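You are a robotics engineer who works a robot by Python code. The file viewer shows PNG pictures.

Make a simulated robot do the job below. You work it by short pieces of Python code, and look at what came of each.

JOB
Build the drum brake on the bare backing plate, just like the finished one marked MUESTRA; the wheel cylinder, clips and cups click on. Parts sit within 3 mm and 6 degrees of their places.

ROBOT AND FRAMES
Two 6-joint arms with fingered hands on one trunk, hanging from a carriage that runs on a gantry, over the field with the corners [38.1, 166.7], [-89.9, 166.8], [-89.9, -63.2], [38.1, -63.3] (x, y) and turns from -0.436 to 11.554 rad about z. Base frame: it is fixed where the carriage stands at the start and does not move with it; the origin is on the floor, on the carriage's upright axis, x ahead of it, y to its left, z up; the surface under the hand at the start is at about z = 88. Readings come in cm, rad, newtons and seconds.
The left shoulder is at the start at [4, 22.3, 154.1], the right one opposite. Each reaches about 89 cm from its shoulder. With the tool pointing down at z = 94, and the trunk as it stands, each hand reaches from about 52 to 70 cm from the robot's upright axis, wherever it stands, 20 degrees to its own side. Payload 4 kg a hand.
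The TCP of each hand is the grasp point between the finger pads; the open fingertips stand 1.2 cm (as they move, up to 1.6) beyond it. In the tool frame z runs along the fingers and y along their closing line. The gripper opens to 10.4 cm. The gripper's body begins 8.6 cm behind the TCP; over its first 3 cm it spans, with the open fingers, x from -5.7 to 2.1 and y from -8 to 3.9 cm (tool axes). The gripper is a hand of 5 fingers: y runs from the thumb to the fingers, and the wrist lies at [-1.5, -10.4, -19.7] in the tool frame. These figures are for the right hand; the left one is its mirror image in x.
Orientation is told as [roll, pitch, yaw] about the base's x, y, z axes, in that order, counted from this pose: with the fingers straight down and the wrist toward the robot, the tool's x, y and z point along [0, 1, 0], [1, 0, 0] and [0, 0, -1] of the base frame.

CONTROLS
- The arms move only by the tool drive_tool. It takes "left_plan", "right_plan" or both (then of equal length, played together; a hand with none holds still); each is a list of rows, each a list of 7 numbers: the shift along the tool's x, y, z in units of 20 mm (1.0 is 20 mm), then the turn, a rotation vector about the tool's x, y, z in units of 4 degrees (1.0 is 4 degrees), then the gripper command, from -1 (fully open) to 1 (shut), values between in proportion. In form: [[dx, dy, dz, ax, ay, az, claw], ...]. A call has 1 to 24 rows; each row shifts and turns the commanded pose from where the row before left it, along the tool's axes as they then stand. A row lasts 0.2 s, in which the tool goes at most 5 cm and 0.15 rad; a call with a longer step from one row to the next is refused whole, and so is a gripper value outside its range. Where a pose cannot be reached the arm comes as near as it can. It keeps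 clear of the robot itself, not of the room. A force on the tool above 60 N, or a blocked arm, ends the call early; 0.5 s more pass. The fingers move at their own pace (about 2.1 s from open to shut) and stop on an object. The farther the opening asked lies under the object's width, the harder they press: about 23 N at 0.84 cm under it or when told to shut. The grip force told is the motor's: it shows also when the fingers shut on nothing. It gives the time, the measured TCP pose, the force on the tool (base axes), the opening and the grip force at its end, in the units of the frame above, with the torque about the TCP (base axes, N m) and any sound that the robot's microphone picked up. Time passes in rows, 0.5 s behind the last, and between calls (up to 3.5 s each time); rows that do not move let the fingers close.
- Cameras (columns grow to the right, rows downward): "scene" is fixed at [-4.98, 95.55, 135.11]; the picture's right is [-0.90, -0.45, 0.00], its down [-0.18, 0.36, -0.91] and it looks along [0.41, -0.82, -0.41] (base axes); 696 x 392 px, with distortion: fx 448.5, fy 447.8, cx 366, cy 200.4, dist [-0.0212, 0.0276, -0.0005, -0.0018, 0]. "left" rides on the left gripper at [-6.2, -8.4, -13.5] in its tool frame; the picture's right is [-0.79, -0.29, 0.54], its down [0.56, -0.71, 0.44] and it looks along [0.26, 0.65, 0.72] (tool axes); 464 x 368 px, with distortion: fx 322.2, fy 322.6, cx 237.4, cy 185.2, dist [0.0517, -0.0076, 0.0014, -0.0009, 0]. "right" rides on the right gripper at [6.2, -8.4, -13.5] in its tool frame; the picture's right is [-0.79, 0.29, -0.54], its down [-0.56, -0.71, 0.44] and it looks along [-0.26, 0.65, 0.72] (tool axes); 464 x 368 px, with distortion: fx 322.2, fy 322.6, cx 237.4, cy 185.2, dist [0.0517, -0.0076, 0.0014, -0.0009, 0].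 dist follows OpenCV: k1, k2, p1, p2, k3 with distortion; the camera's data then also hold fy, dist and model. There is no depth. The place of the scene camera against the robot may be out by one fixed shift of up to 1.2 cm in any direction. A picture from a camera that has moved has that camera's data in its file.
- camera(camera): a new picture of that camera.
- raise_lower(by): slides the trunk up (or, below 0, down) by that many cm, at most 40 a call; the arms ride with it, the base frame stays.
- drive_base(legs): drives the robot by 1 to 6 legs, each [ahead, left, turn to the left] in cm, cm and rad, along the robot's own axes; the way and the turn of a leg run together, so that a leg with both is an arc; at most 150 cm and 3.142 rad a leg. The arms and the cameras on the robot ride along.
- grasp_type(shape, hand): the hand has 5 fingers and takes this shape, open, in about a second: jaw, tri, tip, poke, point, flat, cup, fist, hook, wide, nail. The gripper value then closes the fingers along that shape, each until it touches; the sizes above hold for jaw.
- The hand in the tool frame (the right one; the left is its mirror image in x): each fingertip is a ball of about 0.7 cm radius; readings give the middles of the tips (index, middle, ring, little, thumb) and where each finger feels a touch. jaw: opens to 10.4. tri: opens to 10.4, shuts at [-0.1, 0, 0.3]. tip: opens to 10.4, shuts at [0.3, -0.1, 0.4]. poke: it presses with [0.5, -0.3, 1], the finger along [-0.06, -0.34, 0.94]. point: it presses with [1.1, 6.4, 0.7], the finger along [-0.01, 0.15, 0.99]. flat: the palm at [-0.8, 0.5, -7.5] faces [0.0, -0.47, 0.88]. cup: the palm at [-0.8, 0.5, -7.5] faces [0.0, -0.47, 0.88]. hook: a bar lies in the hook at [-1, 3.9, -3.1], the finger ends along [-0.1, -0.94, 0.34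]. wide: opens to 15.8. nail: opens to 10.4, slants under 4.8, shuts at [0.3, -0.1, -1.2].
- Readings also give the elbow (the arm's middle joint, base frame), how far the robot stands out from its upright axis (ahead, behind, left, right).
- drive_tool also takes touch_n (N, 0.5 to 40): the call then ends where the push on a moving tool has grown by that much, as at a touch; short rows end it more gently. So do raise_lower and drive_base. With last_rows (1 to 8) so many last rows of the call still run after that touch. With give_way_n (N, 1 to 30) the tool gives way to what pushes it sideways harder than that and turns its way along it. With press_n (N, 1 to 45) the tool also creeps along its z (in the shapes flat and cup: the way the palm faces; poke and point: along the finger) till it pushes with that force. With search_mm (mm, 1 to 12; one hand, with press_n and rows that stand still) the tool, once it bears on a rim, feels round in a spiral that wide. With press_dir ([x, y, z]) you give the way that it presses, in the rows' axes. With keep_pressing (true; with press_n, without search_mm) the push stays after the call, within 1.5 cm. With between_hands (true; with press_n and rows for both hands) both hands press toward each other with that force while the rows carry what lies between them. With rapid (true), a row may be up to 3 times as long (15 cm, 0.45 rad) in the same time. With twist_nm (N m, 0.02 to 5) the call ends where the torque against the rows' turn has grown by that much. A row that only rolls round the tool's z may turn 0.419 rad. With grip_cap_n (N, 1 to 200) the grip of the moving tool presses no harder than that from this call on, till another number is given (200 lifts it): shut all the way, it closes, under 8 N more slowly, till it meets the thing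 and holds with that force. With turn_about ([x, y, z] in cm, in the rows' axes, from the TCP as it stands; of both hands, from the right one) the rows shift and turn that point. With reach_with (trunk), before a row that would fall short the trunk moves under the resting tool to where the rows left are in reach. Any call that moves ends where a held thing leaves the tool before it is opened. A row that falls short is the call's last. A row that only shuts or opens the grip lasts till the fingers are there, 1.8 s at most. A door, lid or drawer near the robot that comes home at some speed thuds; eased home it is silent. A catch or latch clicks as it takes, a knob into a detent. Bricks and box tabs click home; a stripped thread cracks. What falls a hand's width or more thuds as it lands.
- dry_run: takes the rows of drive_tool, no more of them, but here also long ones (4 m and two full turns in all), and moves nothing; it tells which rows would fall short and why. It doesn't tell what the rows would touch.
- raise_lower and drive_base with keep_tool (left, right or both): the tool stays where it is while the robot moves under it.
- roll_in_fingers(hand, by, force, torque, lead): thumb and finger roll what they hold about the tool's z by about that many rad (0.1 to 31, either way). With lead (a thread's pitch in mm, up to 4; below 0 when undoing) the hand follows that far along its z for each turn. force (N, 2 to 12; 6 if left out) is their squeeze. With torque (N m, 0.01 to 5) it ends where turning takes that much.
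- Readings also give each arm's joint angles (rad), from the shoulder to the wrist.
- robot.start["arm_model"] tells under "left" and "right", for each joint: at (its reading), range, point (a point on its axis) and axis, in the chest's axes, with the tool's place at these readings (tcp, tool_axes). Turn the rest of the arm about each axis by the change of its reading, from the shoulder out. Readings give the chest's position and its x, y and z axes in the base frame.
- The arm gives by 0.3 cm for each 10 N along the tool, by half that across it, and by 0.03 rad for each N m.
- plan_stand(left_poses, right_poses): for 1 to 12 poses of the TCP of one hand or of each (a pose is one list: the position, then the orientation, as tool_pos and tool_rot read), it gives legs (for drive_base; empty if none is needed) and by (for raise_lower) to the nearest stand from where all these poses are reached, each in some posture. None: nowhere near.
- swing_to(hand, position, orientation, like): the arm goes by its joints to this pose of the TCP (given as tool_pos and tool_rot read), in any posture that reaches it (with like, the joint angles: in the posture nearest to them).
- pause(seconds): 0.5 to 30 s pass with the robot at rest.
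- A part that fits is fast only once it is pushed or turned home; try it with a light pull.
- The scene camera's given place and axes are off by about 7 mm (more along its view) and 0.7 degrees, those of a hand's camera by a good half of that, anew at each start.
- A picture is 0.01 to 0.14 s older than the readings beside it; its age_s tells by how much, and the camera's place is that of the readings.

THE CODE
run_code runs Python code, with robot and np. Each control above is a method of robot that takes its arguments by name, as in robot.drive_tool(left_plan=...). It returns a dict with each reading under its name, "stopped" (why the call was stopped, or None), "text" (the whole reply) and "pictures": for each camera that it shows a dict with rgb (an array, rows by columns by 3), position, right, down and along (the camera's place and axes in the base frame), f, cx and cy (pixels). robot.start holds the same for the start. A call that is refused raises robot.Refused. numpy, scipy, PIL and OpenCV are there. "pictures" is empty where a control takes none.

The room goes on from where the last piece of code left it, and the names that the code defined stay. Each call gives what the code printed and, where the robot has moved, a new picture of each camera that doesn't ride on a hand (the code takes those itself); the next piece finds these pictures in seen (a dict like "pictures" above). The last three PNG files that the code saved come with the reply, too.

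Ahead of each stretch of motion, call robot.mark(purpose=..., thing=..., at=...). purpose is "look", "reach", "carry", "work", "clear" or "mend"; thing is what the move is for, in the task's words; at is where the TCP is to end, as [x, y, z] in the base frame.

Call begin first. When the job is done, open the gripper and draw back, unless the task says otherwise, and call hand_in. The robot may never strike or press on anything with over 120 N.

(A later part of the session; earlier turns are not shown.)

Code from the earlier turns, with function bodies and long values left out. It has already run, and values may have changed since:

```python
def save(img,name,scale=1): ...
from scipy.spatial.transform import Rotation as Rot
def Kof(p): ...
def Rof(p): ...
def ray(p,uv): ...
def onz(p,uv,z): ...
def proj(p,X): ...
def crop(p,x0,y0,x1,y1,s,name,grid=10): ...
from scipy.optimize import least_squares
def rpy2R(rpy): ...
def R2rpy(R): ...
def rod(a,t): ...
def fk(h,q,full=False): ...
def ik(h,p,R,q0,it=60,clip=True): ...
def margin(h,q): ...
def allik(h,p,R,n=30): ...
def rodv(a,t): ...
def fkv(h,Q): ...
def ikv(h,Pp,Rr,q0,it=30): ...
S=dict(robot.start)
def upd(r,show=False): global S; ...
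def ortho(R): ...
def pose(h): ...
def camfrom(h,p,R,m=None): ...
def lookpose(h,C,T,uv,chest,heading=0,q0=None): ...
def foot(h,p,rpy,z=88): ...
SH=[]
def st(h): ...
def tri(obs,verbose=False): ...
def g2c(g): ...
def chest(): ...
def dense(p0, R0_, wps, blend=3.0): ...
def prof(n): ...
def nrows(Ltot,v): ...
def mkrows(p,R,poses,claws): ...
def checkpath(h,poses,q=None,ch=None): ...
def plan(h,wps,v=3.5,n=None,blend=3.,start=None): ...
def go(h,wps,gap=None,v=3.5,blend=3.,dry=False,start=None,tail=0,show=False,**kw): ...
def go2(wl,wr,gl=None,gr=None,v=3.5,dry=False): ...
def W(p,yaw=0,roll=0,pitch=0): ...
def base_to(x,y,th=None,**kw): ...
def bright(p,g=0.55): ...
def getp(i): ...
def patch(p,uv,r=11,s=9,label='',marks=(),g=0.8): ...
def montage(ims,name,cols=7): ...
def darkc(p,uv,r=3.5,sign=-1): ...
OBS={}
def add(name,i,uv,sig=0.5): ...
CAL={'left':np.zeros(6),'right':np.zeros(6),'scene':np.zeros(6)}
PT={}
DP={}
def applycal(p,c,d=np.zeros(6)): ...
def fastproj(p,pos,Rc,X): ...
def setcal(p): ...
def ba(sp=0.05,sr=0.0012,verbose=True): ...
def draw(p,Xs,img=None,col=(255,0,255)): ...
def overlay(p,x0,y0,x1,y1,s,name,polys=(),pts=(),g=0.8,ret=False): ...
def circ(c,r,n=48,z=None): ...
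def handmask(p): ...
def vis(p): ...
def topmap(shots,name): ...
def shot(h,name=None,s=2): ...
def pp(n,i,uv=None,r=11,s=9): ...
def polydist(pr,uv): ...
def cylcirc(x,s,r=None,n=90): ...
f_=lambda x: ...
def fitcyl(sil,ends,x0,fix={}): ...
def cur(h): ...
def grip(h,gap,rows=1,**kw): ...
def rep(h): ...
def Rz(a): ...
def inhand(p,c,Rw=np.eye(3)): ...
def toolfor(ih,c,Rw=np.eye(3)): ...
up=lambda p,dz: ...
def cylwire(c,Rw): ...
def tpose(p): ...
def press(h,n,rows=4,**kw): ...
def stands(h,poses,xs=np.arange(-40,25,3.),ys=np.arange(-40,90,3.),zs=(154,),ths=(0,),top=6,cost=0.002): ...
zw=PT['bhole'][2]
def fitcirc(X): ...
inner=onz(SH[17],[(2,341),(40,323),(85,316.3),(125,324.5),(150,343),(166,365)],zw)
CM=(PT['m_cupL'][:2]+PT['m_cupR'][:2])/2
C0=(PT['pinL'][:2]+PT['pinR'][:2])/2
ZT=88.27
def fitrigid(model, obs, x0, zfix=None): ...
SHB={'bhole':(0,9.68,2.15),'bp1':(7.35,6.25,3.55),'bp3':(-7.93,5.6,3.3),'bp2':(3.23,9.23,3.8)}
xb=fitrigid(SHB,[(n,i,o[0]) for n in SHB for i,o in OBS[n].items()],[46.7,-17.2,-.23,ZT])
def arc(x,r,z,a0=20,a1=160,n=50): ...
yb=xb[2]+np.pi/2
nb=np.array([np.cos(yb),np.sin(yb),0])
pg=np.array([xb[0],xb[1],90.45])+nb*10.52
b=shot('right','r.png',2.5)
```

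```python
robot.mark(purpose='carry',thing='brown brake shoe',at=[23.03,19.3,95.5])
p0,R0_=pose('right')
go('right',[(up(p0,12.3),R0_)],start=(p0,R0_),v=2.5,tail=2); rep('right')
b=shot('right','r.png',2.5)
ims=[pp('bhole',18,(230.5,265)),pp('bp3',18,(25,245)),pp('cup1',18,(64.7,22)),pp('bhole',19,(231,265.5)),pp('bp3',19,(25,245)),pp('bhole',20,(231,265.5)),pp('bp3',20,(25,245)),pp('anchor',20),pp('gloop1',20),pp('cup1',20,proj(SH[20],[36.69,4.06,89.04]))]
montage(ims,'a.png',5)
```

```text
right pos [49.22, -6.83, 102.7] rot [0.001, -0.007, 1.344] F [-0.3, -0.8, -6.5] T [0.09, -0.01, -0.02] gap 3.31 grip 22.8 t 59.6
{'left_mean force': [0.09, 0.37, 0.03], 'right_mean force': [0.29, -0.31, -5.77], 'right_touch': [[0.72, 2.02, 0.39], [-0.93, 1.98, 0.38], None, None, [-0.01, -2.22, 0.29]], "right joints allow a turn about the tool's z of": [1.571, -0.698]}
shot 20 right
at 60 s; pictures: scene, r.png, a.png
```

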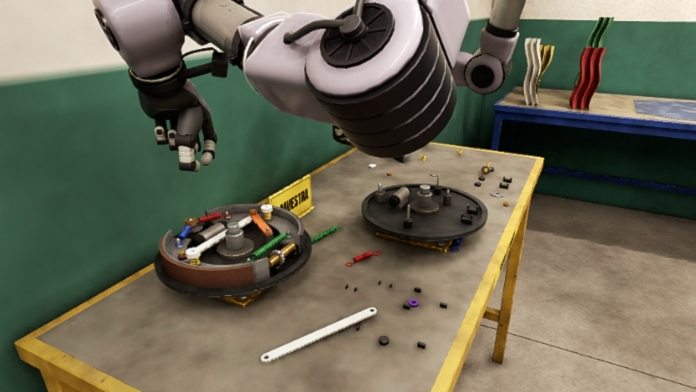

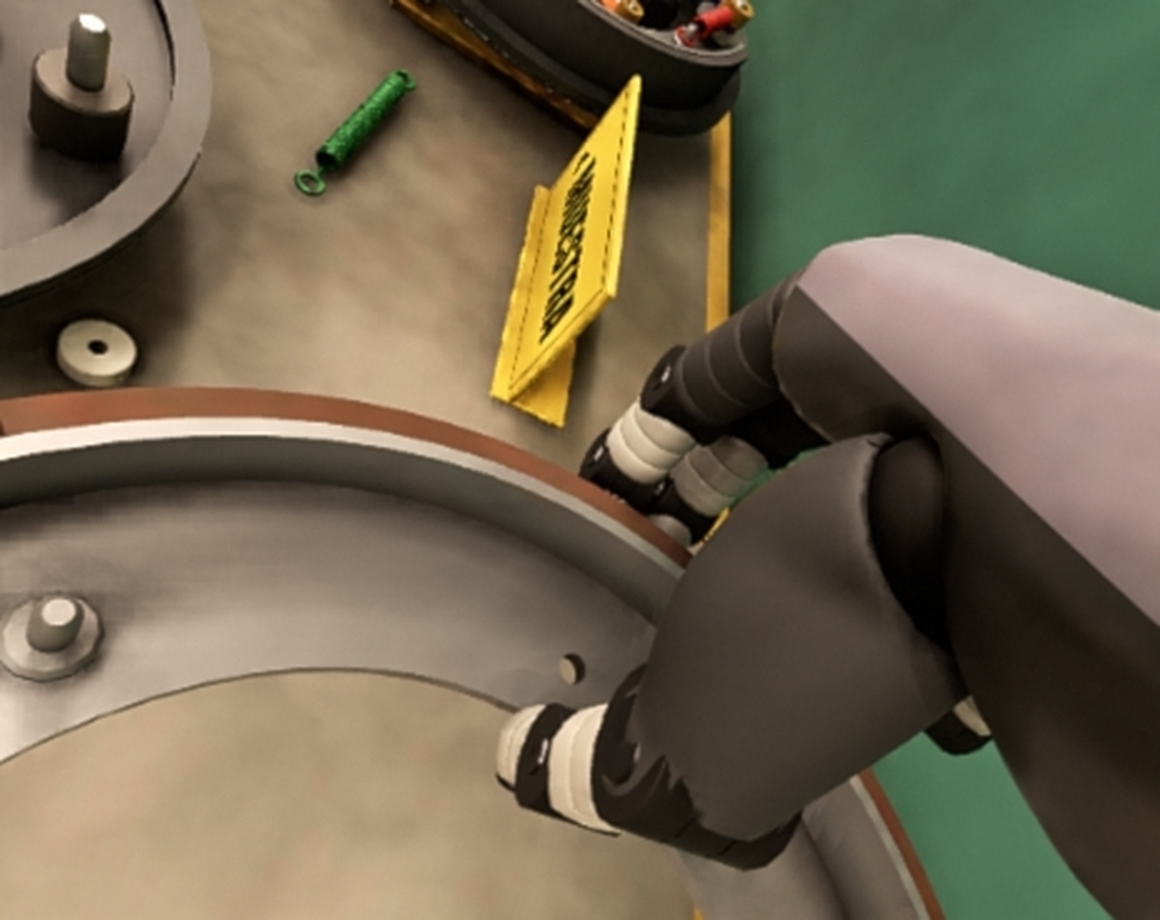

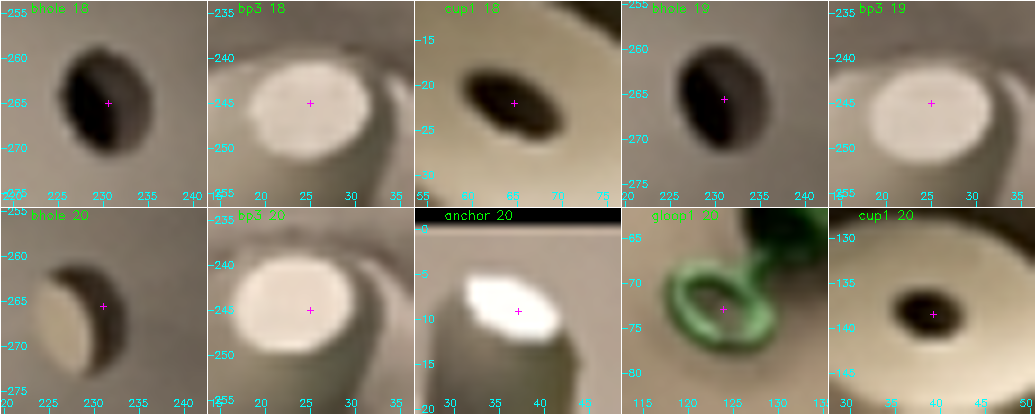

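```python
for n,i,uv,sg in [('bhole',18,(230.4,264.9),.4),('bp3',18,(24.8,245.6),.5),('cup1',18,(64.6,22.1),.4),('anchor',20,(36.3,8.6),.5),('gloop1',20,(123.4,72.6),.5),('cup1',20,(38.9,138.4),.3)]: add(n,i,uv,sg)
ba(sp=0.1,sr=0.0017,verbose=['b','cup1','pin'])
c,_=chest()
p0,R0_=pose('right')
go2([W(c+[40,23,-40],-0.9,0,0.0)],[W(up(p0,0.1),np.pi/2)],v=3)
d=np.array([23.02,19.3])-np.array(S['right_tool_pos'][:2]); c,_=chest()
base_to(c[0]+d[0],c[1]+d[1]); rep('right'); st('left')
b=shot('right','r.png',2.5)
```

```text
cost 24.4 n 151
left [0.04 0.23 0.15] [0.15 0.08 0.1 ] +- [0.16 0.16 0.13] [0.17 0.18 0.14]
right [ 0.09  0.01 -0.39] [0.07 0.2  0.28] +- [0.13 0.1  0.15] [0.1  0.11 0.09]
scene [ 0.41 -0.37 -0.94] [-0.14  0.24 -0.1 ] +- [0.21 0.28 0.18] [0.14 0.11 0.14]
bhole [48.93 -7.78 90.45] +- [0.1  0.07 0.24] {1: [0.1, 0.0], 4: [-0.1, -0.0], 17: [-0.0, 0.0], 18: [0.1, 0.0]}
pinR [23.05 -0.85 98.18] +- [0.06 0.06 0.18] {1: [-0.1, 0.3], 6: [0.3, 0.1], 'S': [0.5, 0.3], 10: [-0.1, -0.2]}
bp1 [ 55.48 -12.74  91.81] +- [0.19 0.1  0.27] {1: [0.1, 0.3], 3: [0.0, -0.2], 4: [-0.1, -0.0]}
bp3 [40.34 -9.96 91.69] +- [0.06 0.07 0.23] {1: [-0.2, -0.1], 4: [0.0, -0.1], 17: [-0.0, -0.1], 18: [-0.0, 0.1]}
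pinL [22.99 18.46 98.18] +- [0.07 0.1  0.19] {8: [-0.1, 0.1], 'S': [0.2, 0.1], 16: [0.2, -0.1]}
bp2 [51.72 -9.03 92.42] +- [0.16 0.08 0.31] {1: [0.1, -0.3], 4: [0.1, 0.4], 17: [0.0, -0.1]}
cup1 [36.69  4.07 89.02] +- [0.06 0.14 0.27] {17: [0.0, 0.1], 18: [-0.0, 0.0], 20: [-0.0, -0.1]}
{3: ([-0.04, -0.02, -0.0], [-0.0, 0.02, -0.01]), 4: ([-0.0, 0.04, 0.05], [-0.0, 0.01, 0.04]), 5: ([-0.01, 0.01, 0.0], [0.0, 0.01, -0.02]), 6: ([-0.0, -0.02, 0.03], [0.0, -0.01, 0.03]), 8: ([-0.14, 0.01, -0.05], [0.03, 0.04, -0.04]), 9: ([-0.02, -0.07, -0.07], [-0.03, 0.03, 0.01])}
left 7 {'margin': 0.27, 'err': 0.0, 'dq': 0.12, 'q': array([-0.05,  0.26,  0.  ,  2.25,  0.71, -1.65, -0.57])}
right 7 {'margin': 0.25, 'err': 0.0001, 'dq': 0.04, 'q': array([ 0.21,  0.21,  0.  ,  1.6 ,  0.87, -1.76, -1.42])}
right pos [22.63, 19.29, 102.71] rot [-0.002, 0.006, 1.567] F [0.5, 0.0, -6.0] T [0.09, 0.0, 0.01] gap 3.3 grip 23.0 t 64.9
{'right_touch': [[0.7, 2.1, 0.39], [-0.92, 2.01, 0.47], None, None, [0.05, -2.18, 0.3]]}
left pos [18.44, 66.9, 114.15] rot [-0.001, -0.003, -0.903] F [-0.2, 0.0, 0.2] T [0.0, -0.01, -0.02] gap 2.48 grip 0.0 q [-0.054, 0.272, 0.0, 2.25, 0.731, -1.635, -0.557] base [-21.27, 44.08, -0.0] chest [-21.27, 43.75, 154.11] t 64.9
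shot 21 right
at 65 s; pictures: scene, r.png
```

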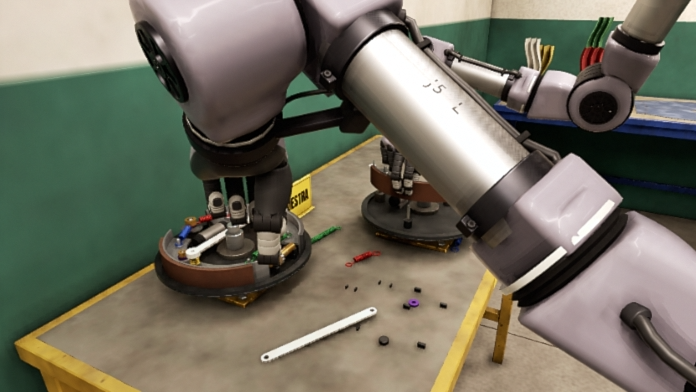

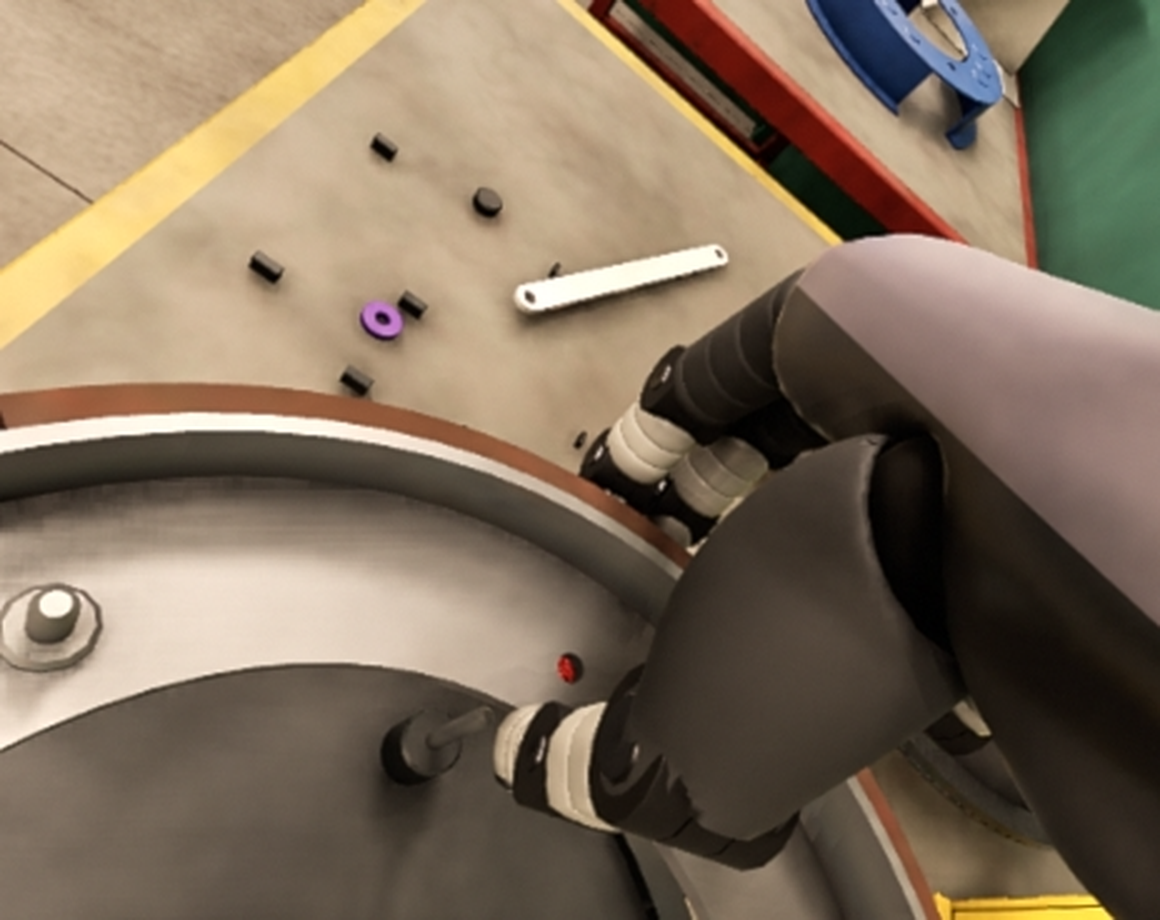

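```python
from scipy.ndimage import map_coordinates, gaussian_filter
def snap(p,X,rng=3.,mask=None):
    # X: ordered 3D polyline; returns (index, pixel) of the nearest strong edge along the normal
    uv=fastproj(p,p['position'],Rof(p),X); tg=np.gradient(uv,axis=0); tg/=np.linalg.norm(tg,axis=1,keepdims=True); nr=np.c_[-tg[:,1],tg[:,0]]
    img=p['rgb'].astype(float); s=np.arange(-rng,rng+.01,.1); out=[]
    for k in range(len(X)):
        if not(2<uv[k,0]<img.shape[1]-3 and 2<uv[k,1]<img.shape[0]-3): continue
        if mask is not None and not mask(uv[k]): continue
        g=0
        for o in (-1,0,1):
            q=uv[k]+s[:,None]*nr[k]+o*tg[k]
            f=lambda q:np.stack([map_coordinates(img[...,c],[q[:,1],q[:,0]],order=1,mode='nearest') for c in range(3)],1)
            g=g+f(q+.7*nr[k])-f(q-.7*nr[k])
        g=np.linalg.norm(g,axis=1)/3; j=g.argmax()
        if g[j]>8 and 0<j<len(s)-1:
            w=np.clip(g-.6*g[j],0,None)*(np.abs(s-s[j])<1.5); out.append((k,uv[k]+(w@s/w.sum())*nr[k],nr[k]))
    return out
def marc(r,z,a0,a1,n=40): a=np.radians(np.linspace(a0,a1,n)); return np.c_[r*np.cos(a),r*np.sin(a),np.full(n,z)]
xb=fitrigid({k:v for k,v in SHB.items() if k!='bp2'},[(n,i,o[0]) for n in ['bhole','bp1','bp3'] for i,o in OBS[n].items()],xb)
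Tb=(np.array([xb[0],xb[1],xb[3]]),Rz(xb[2]))
cur_=[marc(12.7,3.7,22,158),marc(11.8,3.7,22,158),marc(8.33,2.15,22,158),marc(11.8,2.15,22,158),marc(12.15,3.7,22,158)]
overlay(SH[18],0,140,400,368,3.6,'a.png',[c@Tb[1].T+Tb[0] for c in cur_],[Tb[1]@np.array(v)+Tb[0] for v in SHB.values()])
crop(bright(SH[21],.8),0,140,400,368,3.6,'b.png')
montage([pp('bhole',21,(227.5,267)),pp('bp3',21,(22,241.5)),pp('pinL',21),pp('purple',21),pp('sA',21),pp('sB',21)],'c.png',6)
```

```text
[ 46.79 -17.18] -13.05 88.28 [ 0.1 -0.2 -0.2 -0.3  0.6 -0.1  0.8 -0.1 -0.1  0.7 -0.4  0.4 -0.2  0.5
 -0.4  0.2 -0.2  0.3 -0.1 -0.2 -0.3  0.4]
at 65 s; pictures: a.png, b.png, c.png
```

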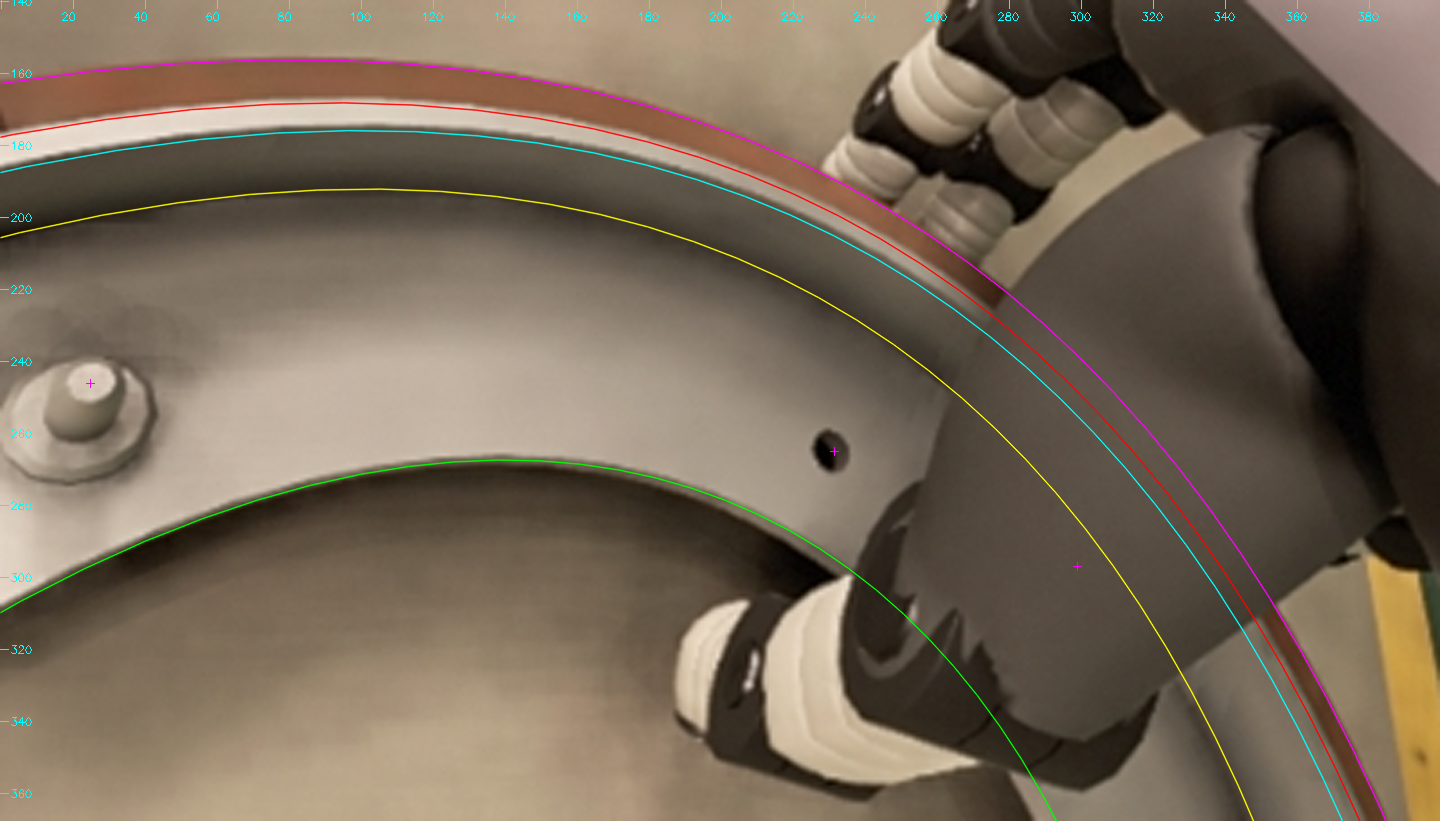

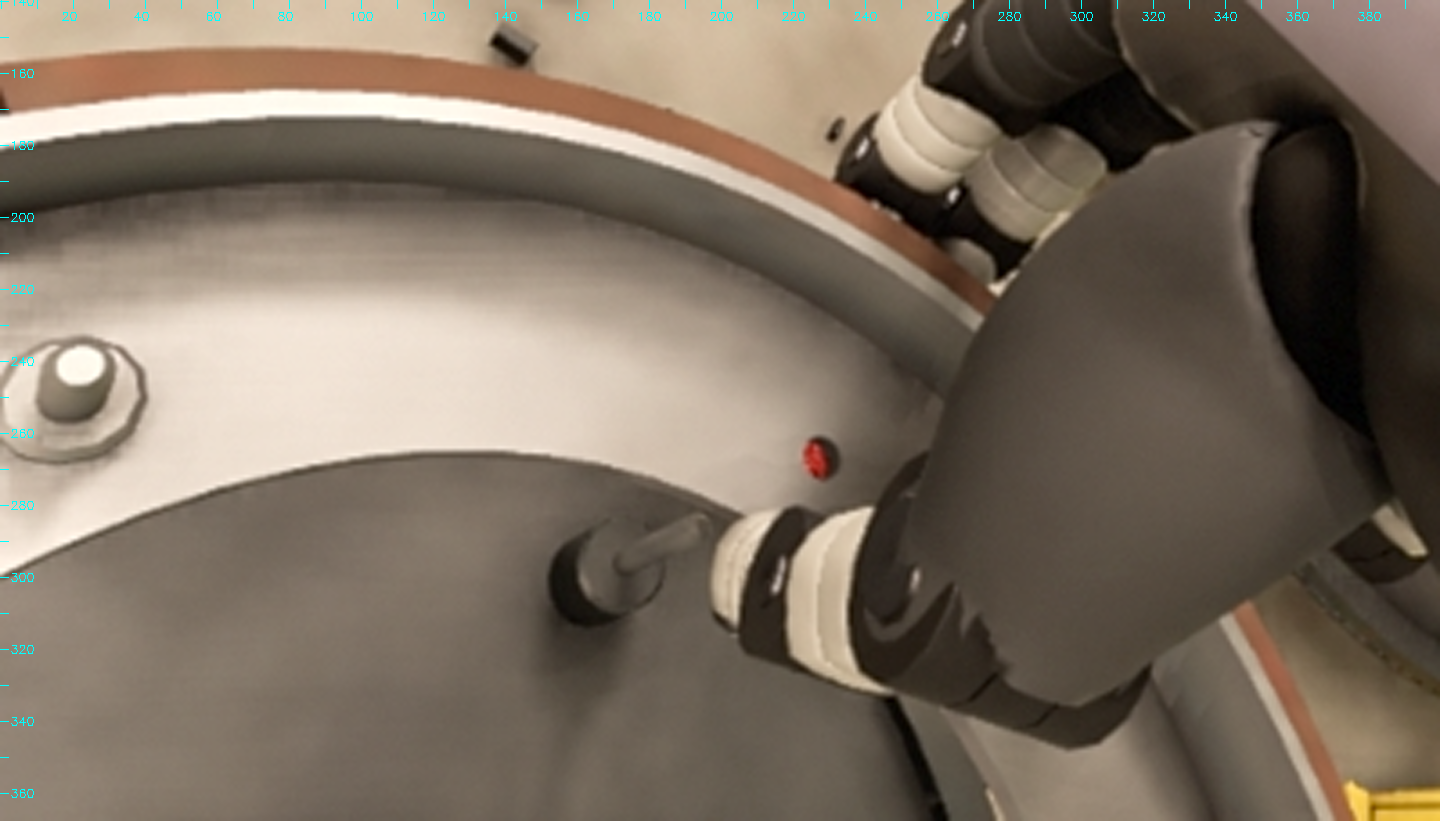

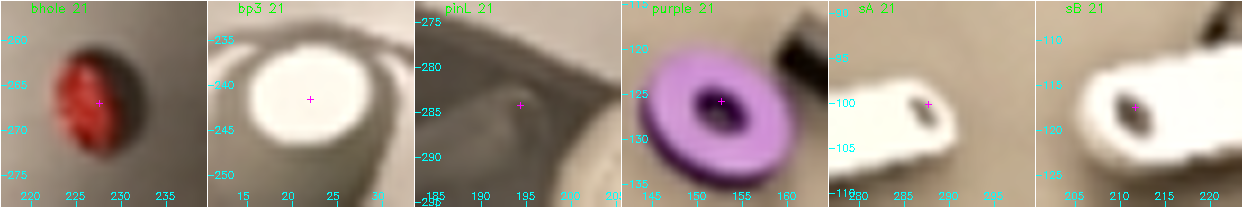

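```python
for n,i,uv,sg in [('pinL',21,(194.3,284.6),.6),('purple',21,(152.6,127.0),.4),('sA',21,(287.2,101),.4),('sB',21,(211.4,118.4),.4)]: add(n,i,uv,sg)
ba(sp=0.1,sr=0.0017,verbose=['pin'])
def nothand(uv):
    u,v=uv
    return (u<268 and v<255) or (u<190) or (u>325 and v>318+(345-u)*.6 and u<372 and v<366)
def fitpose(p,curves,points,T0,prior=(.5,.06),mask=nothand,its=(6,4,2.5,2),wp=3.,show=True):
    t,R=T0
    x=np.zeros(6); cen=np.mean([np.array(m) for m,_ in points],0) if points else curves[0].mean(0)
    def T(x):
        D=Rot.from_rotvec(x[3:]).as_matrix(); c=R@cen+t; return D@(t-c)+c+x[:3],D@R
    pos,Rc=p['position'],Rof(p)
    for it,rng in enumerate((None,)+tuple(its)):
        tt,RR=T(x); E=[]
        if rng:
            for c in curves: E+=[(c[k],u,n) for k,u,n in snap(p,c@RR.T+tt,rng,mask)]
        def f(x):
            tt,RR=T(x); r=[x[:3]/prior[0],x[3:]/prior[1]]
            for m,uv in points: r.append(wp*(fastproj(p,pos,Rc,RR@np.array(m)+tt)-uv))
            if E: r.append(((fastproj(p,pos,Rc,np.array([e[0] for e in E])@RR.T+tt)-np.array([e[1] for e in E]))*np.array([e[2] for e in E])).sum(1))
            return np.concatenate(r)
        s=least_squares(f,x,loss='cauchy' if rng else 'linear',f_scale=1.); x=s.x
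    if show: print('dx',x[:3].round(2),'drot',np.degrees(x[3:]).round(2),'n',len(E),'med',np.median(np.abs(s.fun[6:])).round(2),'sd',np.sqrt(np.diag(np.linalg.inv(s.jac.T@s.jac))).round(3))
    return T(x)
def tomodel(p,T,uv,z):
    t,R=T; o=R.T@(p['position']-t); d=ray(p,uv)@R; return (o+d*((z-o[2])/d[:,2])[:,None]).squeeze()
xb=fitrigid({k:v for k,v in SHB.items() if k!='bp2'},[(n,i,o[0]) for n in ['bhole','bp1','bp3'] for i,o in OBS[n].items()],xb)
Tb=(np.array([xb[0],xb[1],xb[3]]),Rz(xb[2]))
curB=[]
for c in [marc(12.7,3.7,40,140,60),marc(11.8,3.7,40,140,60),marc(8.33,2.15,40,155,50),marc(12.18,3.7,40,140,60)]:
    e=snap(SH[18],c@Tb[1].T+Tb[0],2.2,nothand); m=tomodel(SH[18],Tb,[u for _,u,_ in e],c[0,2]); a=np.arctan2(m[:,1],m[:,0]); rr=np.hypot(m[:,0],m[:,1])
    co=np.polyfit(a,rr,2); aa=np.arctan2(c[:,1],c[:,0]); r2=np.polyval(co,np.clip(aa,a.min(),a.max())); print(len(e),r2[::12].round(2))
    curB.append(np.c_[r2*np.cos(aa),r2*np.sin(aa),c[:,2]])
mh=tomodel(SH[18],Tb,OBS['bhole'][18][0],2.15); m3=tomodel(SH[18],Tb,OBS['bp3'][18][0],3.35); print(mh,m3)
def carry(T,pa,pb):
    a,A=tpose(pa); b,B=tpose(pb); return B@A.T@(T[0]-a)+b,B@A.T@T[1]
T21=fitpose(SH[21],curB,[(mh,(227.4,266.9)),(m3,(21.9,241.1))],carry(Tb,SH[18],SH[21]))
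print(T21[0],np.degrees(Rot.from_matrix(T21[1]).as_euler('xyz')),'hole',T21[1]@mh+T21[0],PT['pinL'])
overlay(SH[21],0,140,400,368,3.6,'a.png',[c@T21[1].T+T21[0] for c in curB],[T21[1]@v+T21[0] for v in (mh,m3)])
s=shot('scene'); overlay(s,360,150,470,230,10,'b.png',[c@T21[1].T+T21[0] for c in [marc(12.7,3.7,35,145),marc(12.7,0,35,145)]])
```

```text
cost 25.1 n 159
left [0.04 0.23 0.17] [0.16 0.07 0.1 ] +- [0.16 0.16 0.13] [0.17 0.18 0.14]
right [ 0.09 -0.   -0.41] [0.05 0.21 0.27] +- [0.13 0.1  0.14] [0.1  0.11 0.09]
scene [ 0.4  -0.34 -0.93] [-0.12  0.25 -0.1 ] +- [0.21 0.28 0.18] [0.14 0.11 0.14]
pinR [23.05 -0.85 98.19] +- [0.06 0.06 0.18] {1: [-0.1, 0.3], 6: [0.3, 0.1], 'S': [0.5, 0.3], 10: [-0.1, -0.2]}
pinL [23.   18.48 98.17] +- [0.07 0.08 0.19] {8: [-0.1, 0.1], 'S': [0.2, 0.1], 16: [0.2, -0.2], 21: [-0.0, 0.1]}
{3: ([-0.04, -0.02, -0.0], [-0.0, 0.01, -0.01]), 4: ([-0.0, 0.04, 0.05], [-0.0, 0.01, 0.04]), 5: ([-0.01, 0.01, 0.0], [0.01, 0.01, -0.02]), 6: ([0.0, -0.03, 0.02], [0.0, -0.01, 0.03]), 8: ([-0.13, 0.02, -0.07], [0.01, 0.04, -0.04]), 9: ([-0.02, -0.07, -0.08], [-0.03, 0.02, 0.01])}
[ 46.79 -17.19] -13.06 88.3 [ 0.1 -0.2 -0.2 -0.3  0.6 -0.1  0.8 -0.1 -0.1  0.7 -0.4  0.4 -0.2  0.5
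 -0.4  0.2 -0.2  0.3 -0.1 -0.2 -0.3  0.4]
34 [12.74 12.75 12.75 12.74 12.73]
34 [11.95 11.94 11.92 11.9  11.88]
21 [8.37 8.37 8.37 8.38 8.37]
37 [12.28 12.26 12.24 12.22 12.2 ]
[-0.04144003  9.652275    2.15      ] [-7.92562564  5.59930197  3.35      ]
dx [-0.12  0.   -0.1 ] drot [ 1.43  0.54 -1.92] n 134 med 0.08 sd [0.01  0.014 0.027 0.008 0.003 0.004]
[ 22.37006007   8.63945544 100.39254766] [ 0.950416    0.60371184 -2.17701918] hole [ 22.71822804  18.24844979 102.70266381] [23.00323459 18.47852437 98.17305253]
shot 22 scene
at 65 s; pictures: a.png, b.png
```

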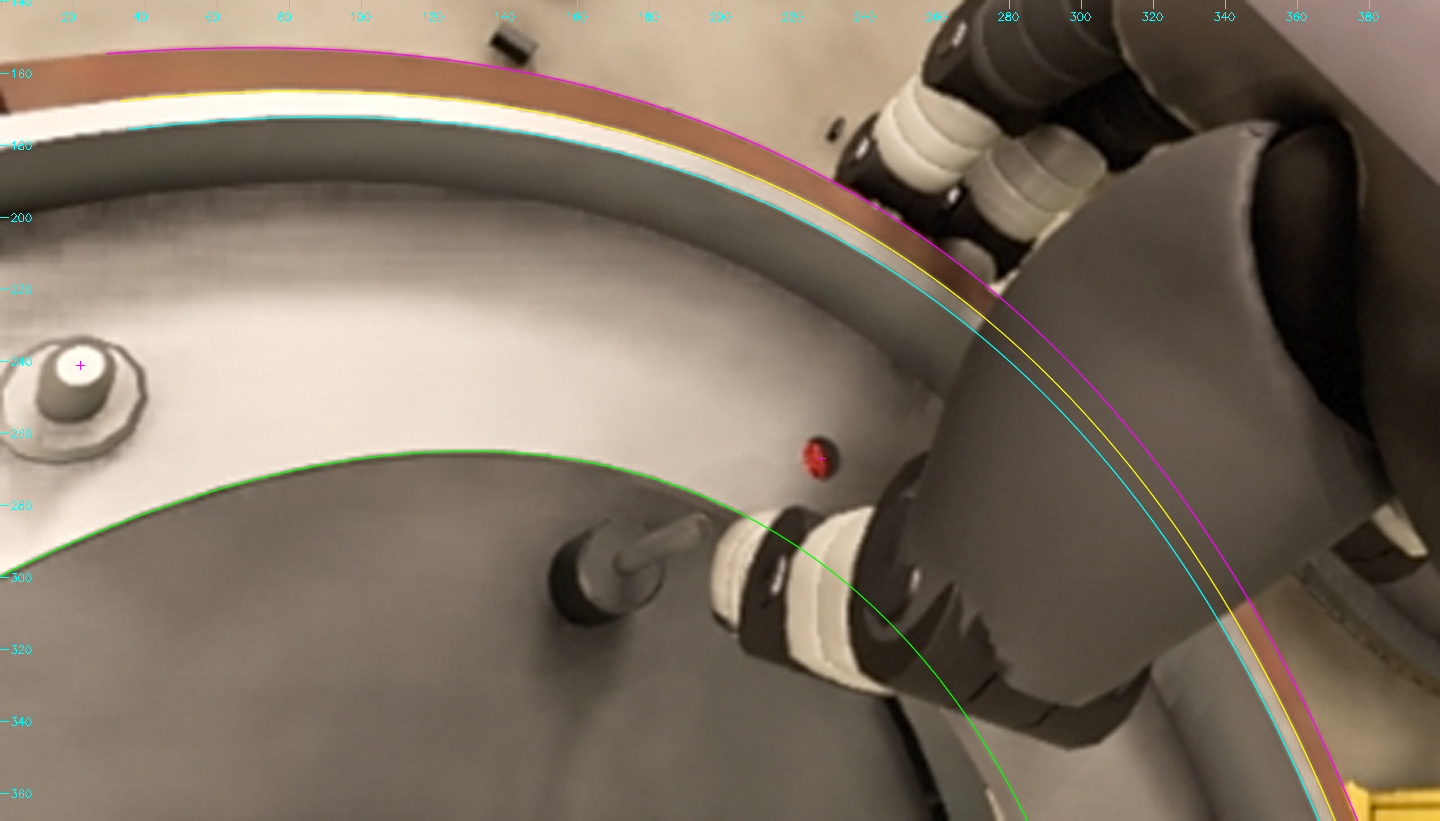

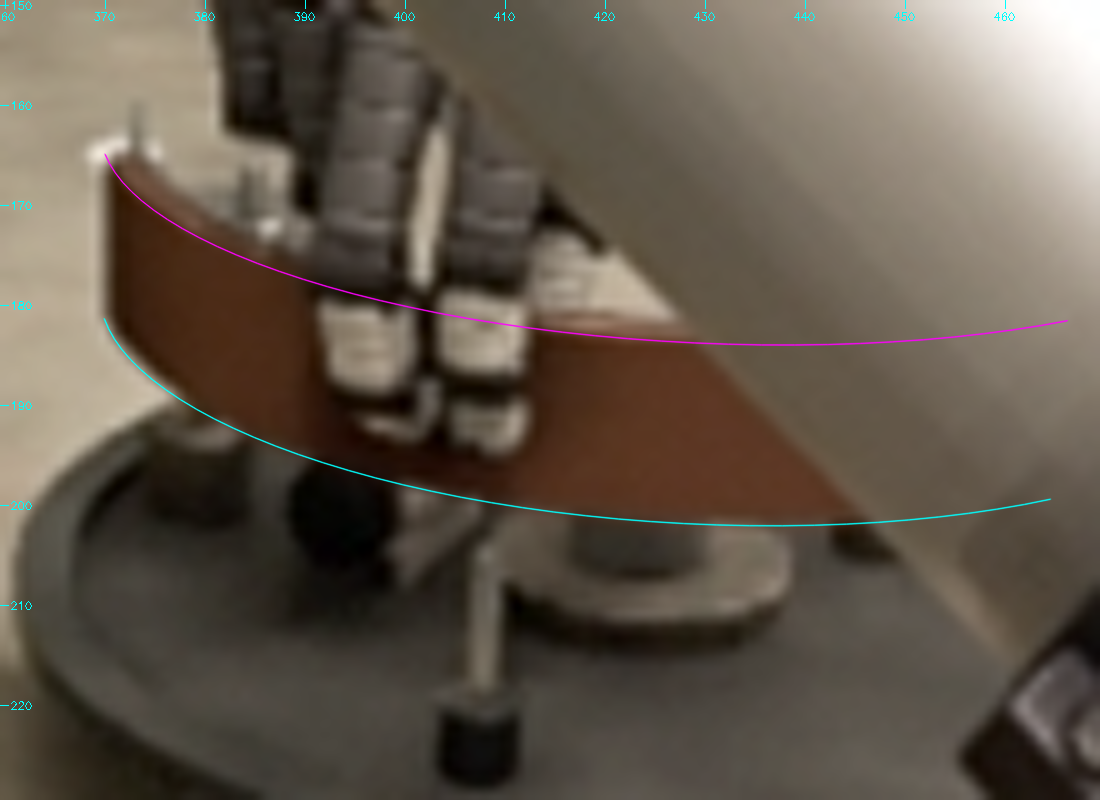

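```python
def toolto(p,T,m,target,Rw=np.eye(3)):
    # tool pose that brings the part's point m to target with the part turned to Rw
    a,A=tpose(p); D=Rw@T[1].T; return np.array(target,float)+D@(a-(T[1]@np.array(m)+T[0])),D@A
PL=np.array([23.01,18.475,0]); YP=np.radians(0.1)
pT,RT=toolto(SH[21],T21,mh,up(PL,95.55),Rz(YP)); print(pT,R2rpy(RT))
go('right',[(up(pT,4.3),RT)],start=tpose(SH[21]),v=1.5); rep('right')
r=go('right',[(up(pT,1.7),RT)],start=(up(pT,4.3),RT),v=0.4,touch_n=3); rep('right')
b=shot('right','r.png',2.5); print(b['tp'])
```

```text
[22.99932497 19.49358985 95.60220398] [-0.01054475  0.02183894  1.60883065]
right pos [23.14, 19.32, 99.79] rot [-0.01, 0.026, 1.607] F [0.0, -0.1, -5.3] T [0.06, -0.01, 0.01] gap 3.3 grip 23.0 t 66.3
{'right_touch': [[0.72, 2.11, 0.38], [-0.93, 1.95, 0.36], None, None, [-0.04, -2.22, 0.32]], "right joints allow a turn about the tool's z of": [1.92, -0.524]}
STOPPED: stopped in row 7 (right hand): the force on the tool changed by as much as was asked; the commanded pose now lies on the row's line, as far along as the tool got
right pos [23.07, 19.33, 98.55] rot [-0.01, 0.026, 1.607] F [-2.2, 0.2, -6.0] T [0.07, 0.0, -0.07] gap 3.31 grip 22.6 t 68.2
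{'right_touch': [[0.68, 2.1, 0.44], [-0.9, 1.95, 0.4], None, None, [-0.15, -2.23, 0.3]], "right joints allow a turn about the tool's z of": [1.92, -0.698], 'stopped in row 7 (right hand)': "the force on the tool changed by as much as was asked; the commanded pose now lies on the row's line, as far along as the tool got"}
shot 23 right
[23.06375067 19.40554186 98.59563911]
at 68 s; pictures: scene, r.png
```

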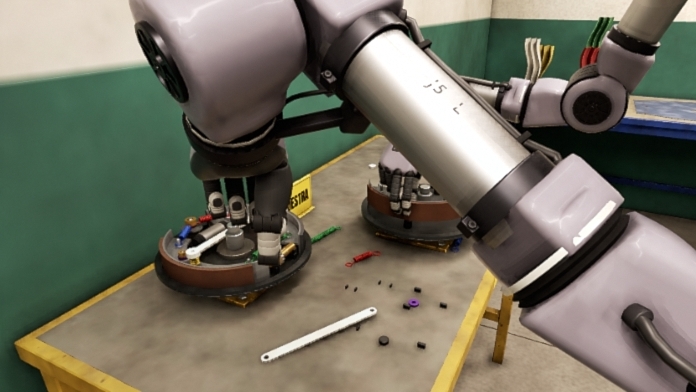

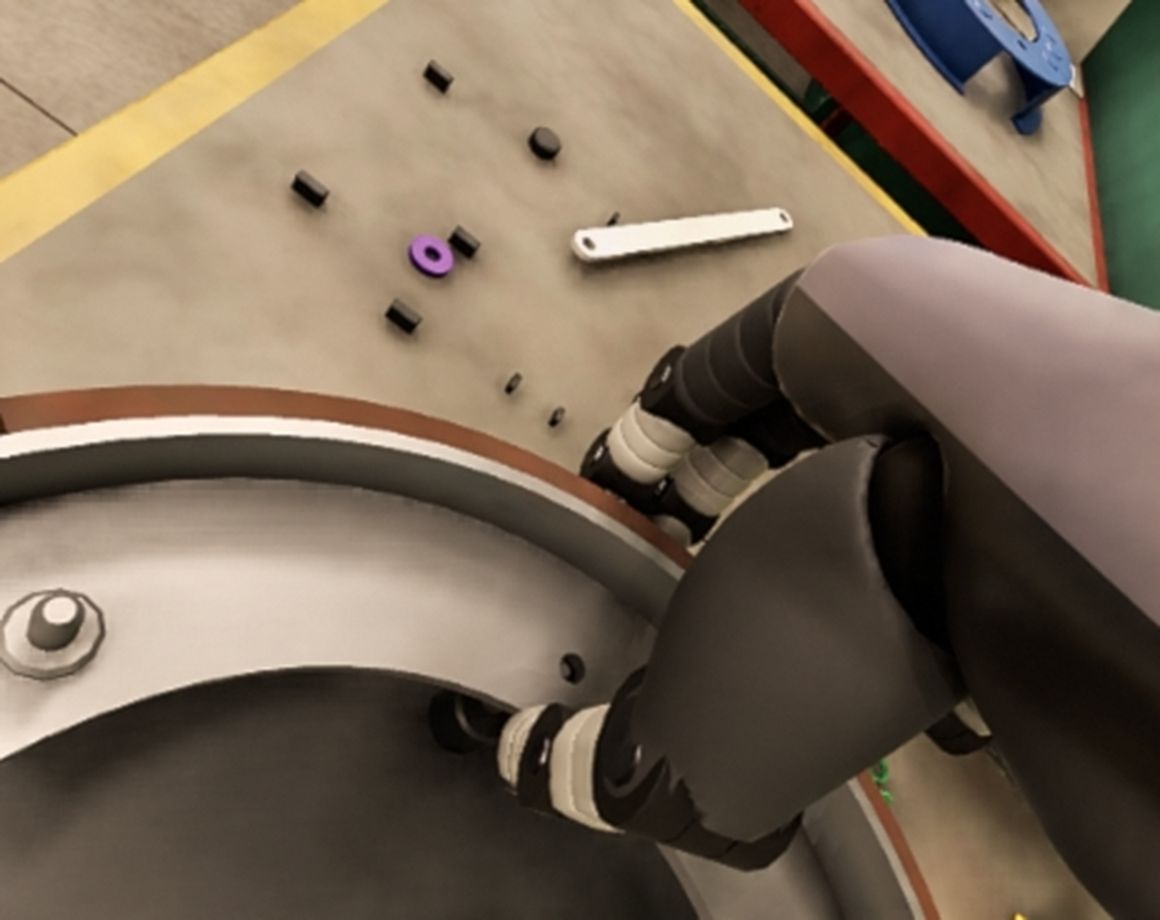

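```python
def autoobs(i,names,r=3.3):
    p=SH[i]
    for n in names:
        u=proj(p,PT[n])
        if 4<u[0]<460 and 4<u[1]<364:
            c=darkc(p,u,r+1); c=darkc(p,c,r); print(n,(c-u).round(1)); 
            if np.linalg.norm(c-u)<3.5: add(n,i,c,.5)
def fixshot(i,sp=0.1,sr=0.0017):
    p=SH[i]; ob=[(PT[n],OBS[n][i]) for n in OBS if i in OBS[n] and n in PT]
    d0=np.r_[(p['rp']-p['tp']+[0,0,.1])*.5,np.zeros(3)]
    def f(d):
        pos,Rc=applycal(p,CAL[p['h']],d+1e-12)
        return np.concatenate([(d-d0)/np.r_[[sp]*3,[sr]*3]]+[(fastproj(p,pos,Rc,X)-o[0])/o[1] for X,o in ob])
    s=least_squares(f,d0,loss='soft_l1',f_scale=2); DP[i]=s.x; setcal(p); print('DP',s.x[:3].round(2),np.degrees(s.x[3:]).round(2),s.fun[6:].round(1))
autoobs(23,['purple'],4); autoobs(23,['sA','sB']); fixshot(23)
hu=(228.7,267.2)
T23=fitpose(SH[23],curB,[(mh,hu),(m3,(24.3,243.8))],carry(T21,SH[21],SH[23]))
print(T23[0],np.degrees(Rot.from_matrix(T23[1]).as_euler('xyz')),'hole',T23[1]@mh+T23[0],PT['pinL'])
montage([pp('hole',23,hu),pp('bp3',23,(24.3,243.8)),pp('pinL',23)],'a.png',3)
```

```text
purple [0.1 0.4]
sA [ 1.2 -1.1]
sB [-0.1  0.3]
DP [-0.02  0.02  0.  ] [-0.08  0.05 -0.02] [-1.8  1.8  0.7 -0.5  0.3 -0.7]
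dx [ 0.1  -0.03  0.07] drot [-0.1   0.98  0.66] n 134 med 0.08 sd [0.009 0.013 0.027 0.007 0.003 0.003]
[23.24071875  8.75633148 96.46595235] [-0.40149498  1.09964364  0.73692593] hole [23.11491578 18.42261681 98.54867447] [23.00323459 18.47852437 98.17305253]
at 68 s; pictures: a.png
```

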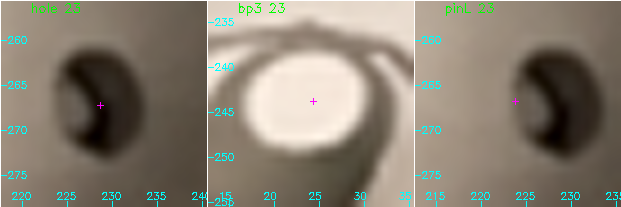

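```python
pT,RT=toolto(SH[23],T23,mh,up(PL+[-.02,0,0],95.55),Rz(YP)@rod([0,1,0],np.radians(.4))); print(pT,R2rpy(RT))
r=go('right',[(up(pT,2.7),RT),(up(pT,-0.4),RT)],start=tpose(SH[23]),v=0.4,blend=.15,touch_n=4); rep('right')
b=shot('right','r.png',2.5); print(b['tp'])
```

```text
[22.92976423 19.47745198 95.6048142 ] [-0.02069329  0.02044359  1.59695999]
STOPPED: stopped in row 12 (right hand): the force on the tool changed by as much as was asked; the commanded pose now lies on the row's line, as far along as the tool got
right pos [22.98, 19.56, 95.45] rot [-0.021, 0.019, 1.598] F [0.0, -0.6, -5.1] T [-0.02, 0.01, 0.01] gap 3.24 grip 22.8 t 71.4
{'right_touch': [[0.67, 2.02, 0.34], [-0.91, 2.0, 0.37], None, None, [0.04, -2.14, 0.31]], "right joints allow a turn about the tool's z of": [2.094, -1.396], 'stopped in row 12 (right hand)': "the force on the tool changed by as much as was asked; the commanded pose now lies on the row's line, as far along as the tool got"}
shot 24 right
[22.90966186 19.49468419 95.47323911]
at 71 s; pictures: scene, r.png
```

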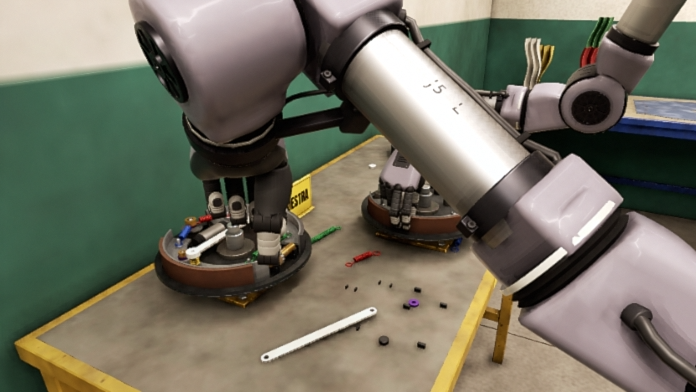

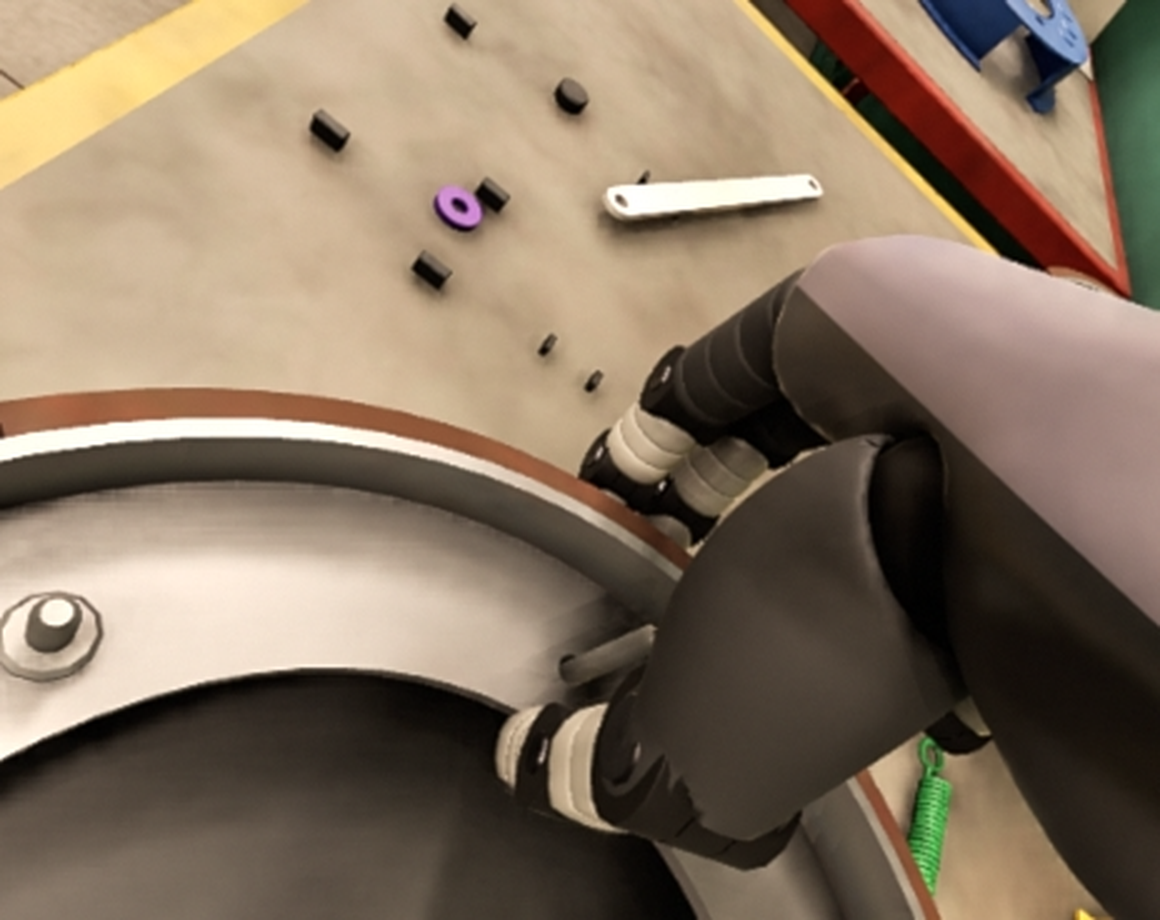

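```python
autoobs(24,['purple'],4); autoobs(24,['sB']); fixshot(24)
T24=fitpose(SH[24],curB,[(m3,(23.0,244.3))],carry(T23,SH[23],SH[24]))
print(T24[0],np.degrees(Rot.from_matrix(T24[1]).as_euler('xyz')),'hole',T24[1]@mh+T24[0],PT['pinL'],C0)
montage([pp('hole',24,proj(SH[24],T24[1]@mh+T24[0])),pp('bp3',24,(23.0,244.3))],'a.png',3)
# dark shoe first estimate
for n,i,uv in [('dp1',3,(185.8,172.8)),('dp2',3,(220.3,164.5)),('dhole',3,(238.3,172.3)),('dp3',10,(319,16.8)),('dp3','S',(421,137))]: add(n,i,uv)
SHD={'dhole':(0,-9.68,2.15),'dp1':(7.36,-6.24,3.55),'dp3':(-7.93,-5.6,3.35),'dp2':(3.23,-9.22,3.9)}
for n in SHD: print(n,[onz(getp(i),o[0],88.3+SHD[n][2]).round(1) for i,o in OBS[n].items()])
xd=fitrigid(SHD,[(n,i,o[0]) for n in SHD for i,o in OBS[n].items()],[39,-42,1.5,88.3],zfix=88.3)
```

```text
purple [0.2 0.7]
sB [-0.3  0.5]
DP [-0.02  0.02  0.04] [0.   0.01 0.01] [ 0.3  0.1 -0.5 -0.2]
dx [-0.02 -0.01 -0.11] drot [ 0.21 -0.54 -0.23] n 134 med 0.09 sd [0.01  0.016 0.046 0.01  0.003 0.005]
[22.97600478  8.8321939  93.24493505] [ 0.27261018 -0.14688763 -0.14272572] hole [22.95295383 18.47421744 95.44072208] [23.00323459 18.47852437 98.17305253] [23.03101507  8.80209991]
dhole [array([ 49.1, -42.5,  90.4])]
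dp1 [array([ 45.5, -35.2,  91.8])]
dp3 [array([ 44.9, -50.3,  91.6]), array([ 45. , -51. ,  91.6])]
dp2 [array([ 48.3, -39.2,  92.2])]
[ 39.28 -42.54] 90.42 88.3 [-0.   0.7 -0.6  0.4  0.2 -0.2 -0.3  0.4  0.7 -1.1]
at 71 s; pictures: a.png
```

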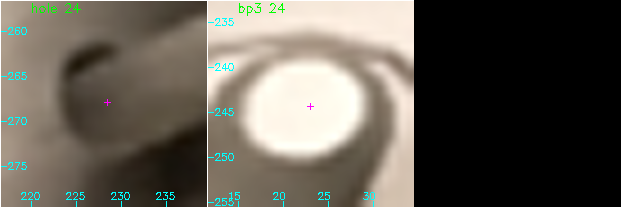

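```python
def WT(p,yaw,tilt=0,side=0):
    # tilt>0: fingers swing forward (toward the tool's y); side: about the tool's y
    return (np.array(p,float),rpy2R([0,0,yaw])@rod([1,0,0],-tilt)@rod([0,1,0],side))
robot.mark(purpose='clear',thing='brown brake shoe',at=[23,19.5,103])
p0,R0_=pose('right')
go('right',[(up(p0,-.12),R0_)],v=.2)
grip('right',5.9); rep('right')
p0,R0_=pose('right')
go('right',[(up(p0,5.5),R0_),WT((25,20,103),np.radians(100),np.radians(22))],v=3,gap=6.1); rep('right')
robot.mark(purpose='reach',thing='dark brake shoe',at=[49.8,-42.5,90.4])
base_to(4,-8); rep('right')
b=shot('right','r.png',2.5)
u=proj(b,[33,9,88.3]); print(u)
x0,y0=int(max(0,u[0]-70)),int(max(0,u[1]-55)); crop(bright(b,.55),x0,y0,x0+140,y0+110,9,'a.png')
```

```text
right pos [22.97, 19.44, 95.32] rot [-0.02, 0.019, 1.598] F [0.3, -0.2, -0.7] T [0.02, 0.0, 0.0] gap 5.82 grip 0.0 t 74.6
{'left_mean force': [-0.13, -0.12, 0.15], 'right_mean force': [-0.1, -0.09, -0.23], "right joints allow a turn about the tool's z of": [2.094, -1.396]}
right pos [24.85, 19.99, 102.84] rot [0.0, -0.383, 1.741] F [-0.1, -0.1, 0.2] T [-0.01, -0.03, 0.03] gap 5.99 grip 0.0 t 76.6
{"right joints allow a turn about the tool's z of": [3.665, -0.349]}
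right pos [50.36, -31.56, 102.87] rot [0.001, -0.382, 1.746] F [0.1, 0.2, 0.1] T [-0.01, 0.03, -0.05] gap 5.99 grip 0.2 t 80.0
shot 25 right
[155.41499143 110.37443663]
at 80 s; pictures: scene, r.png, a.png
```

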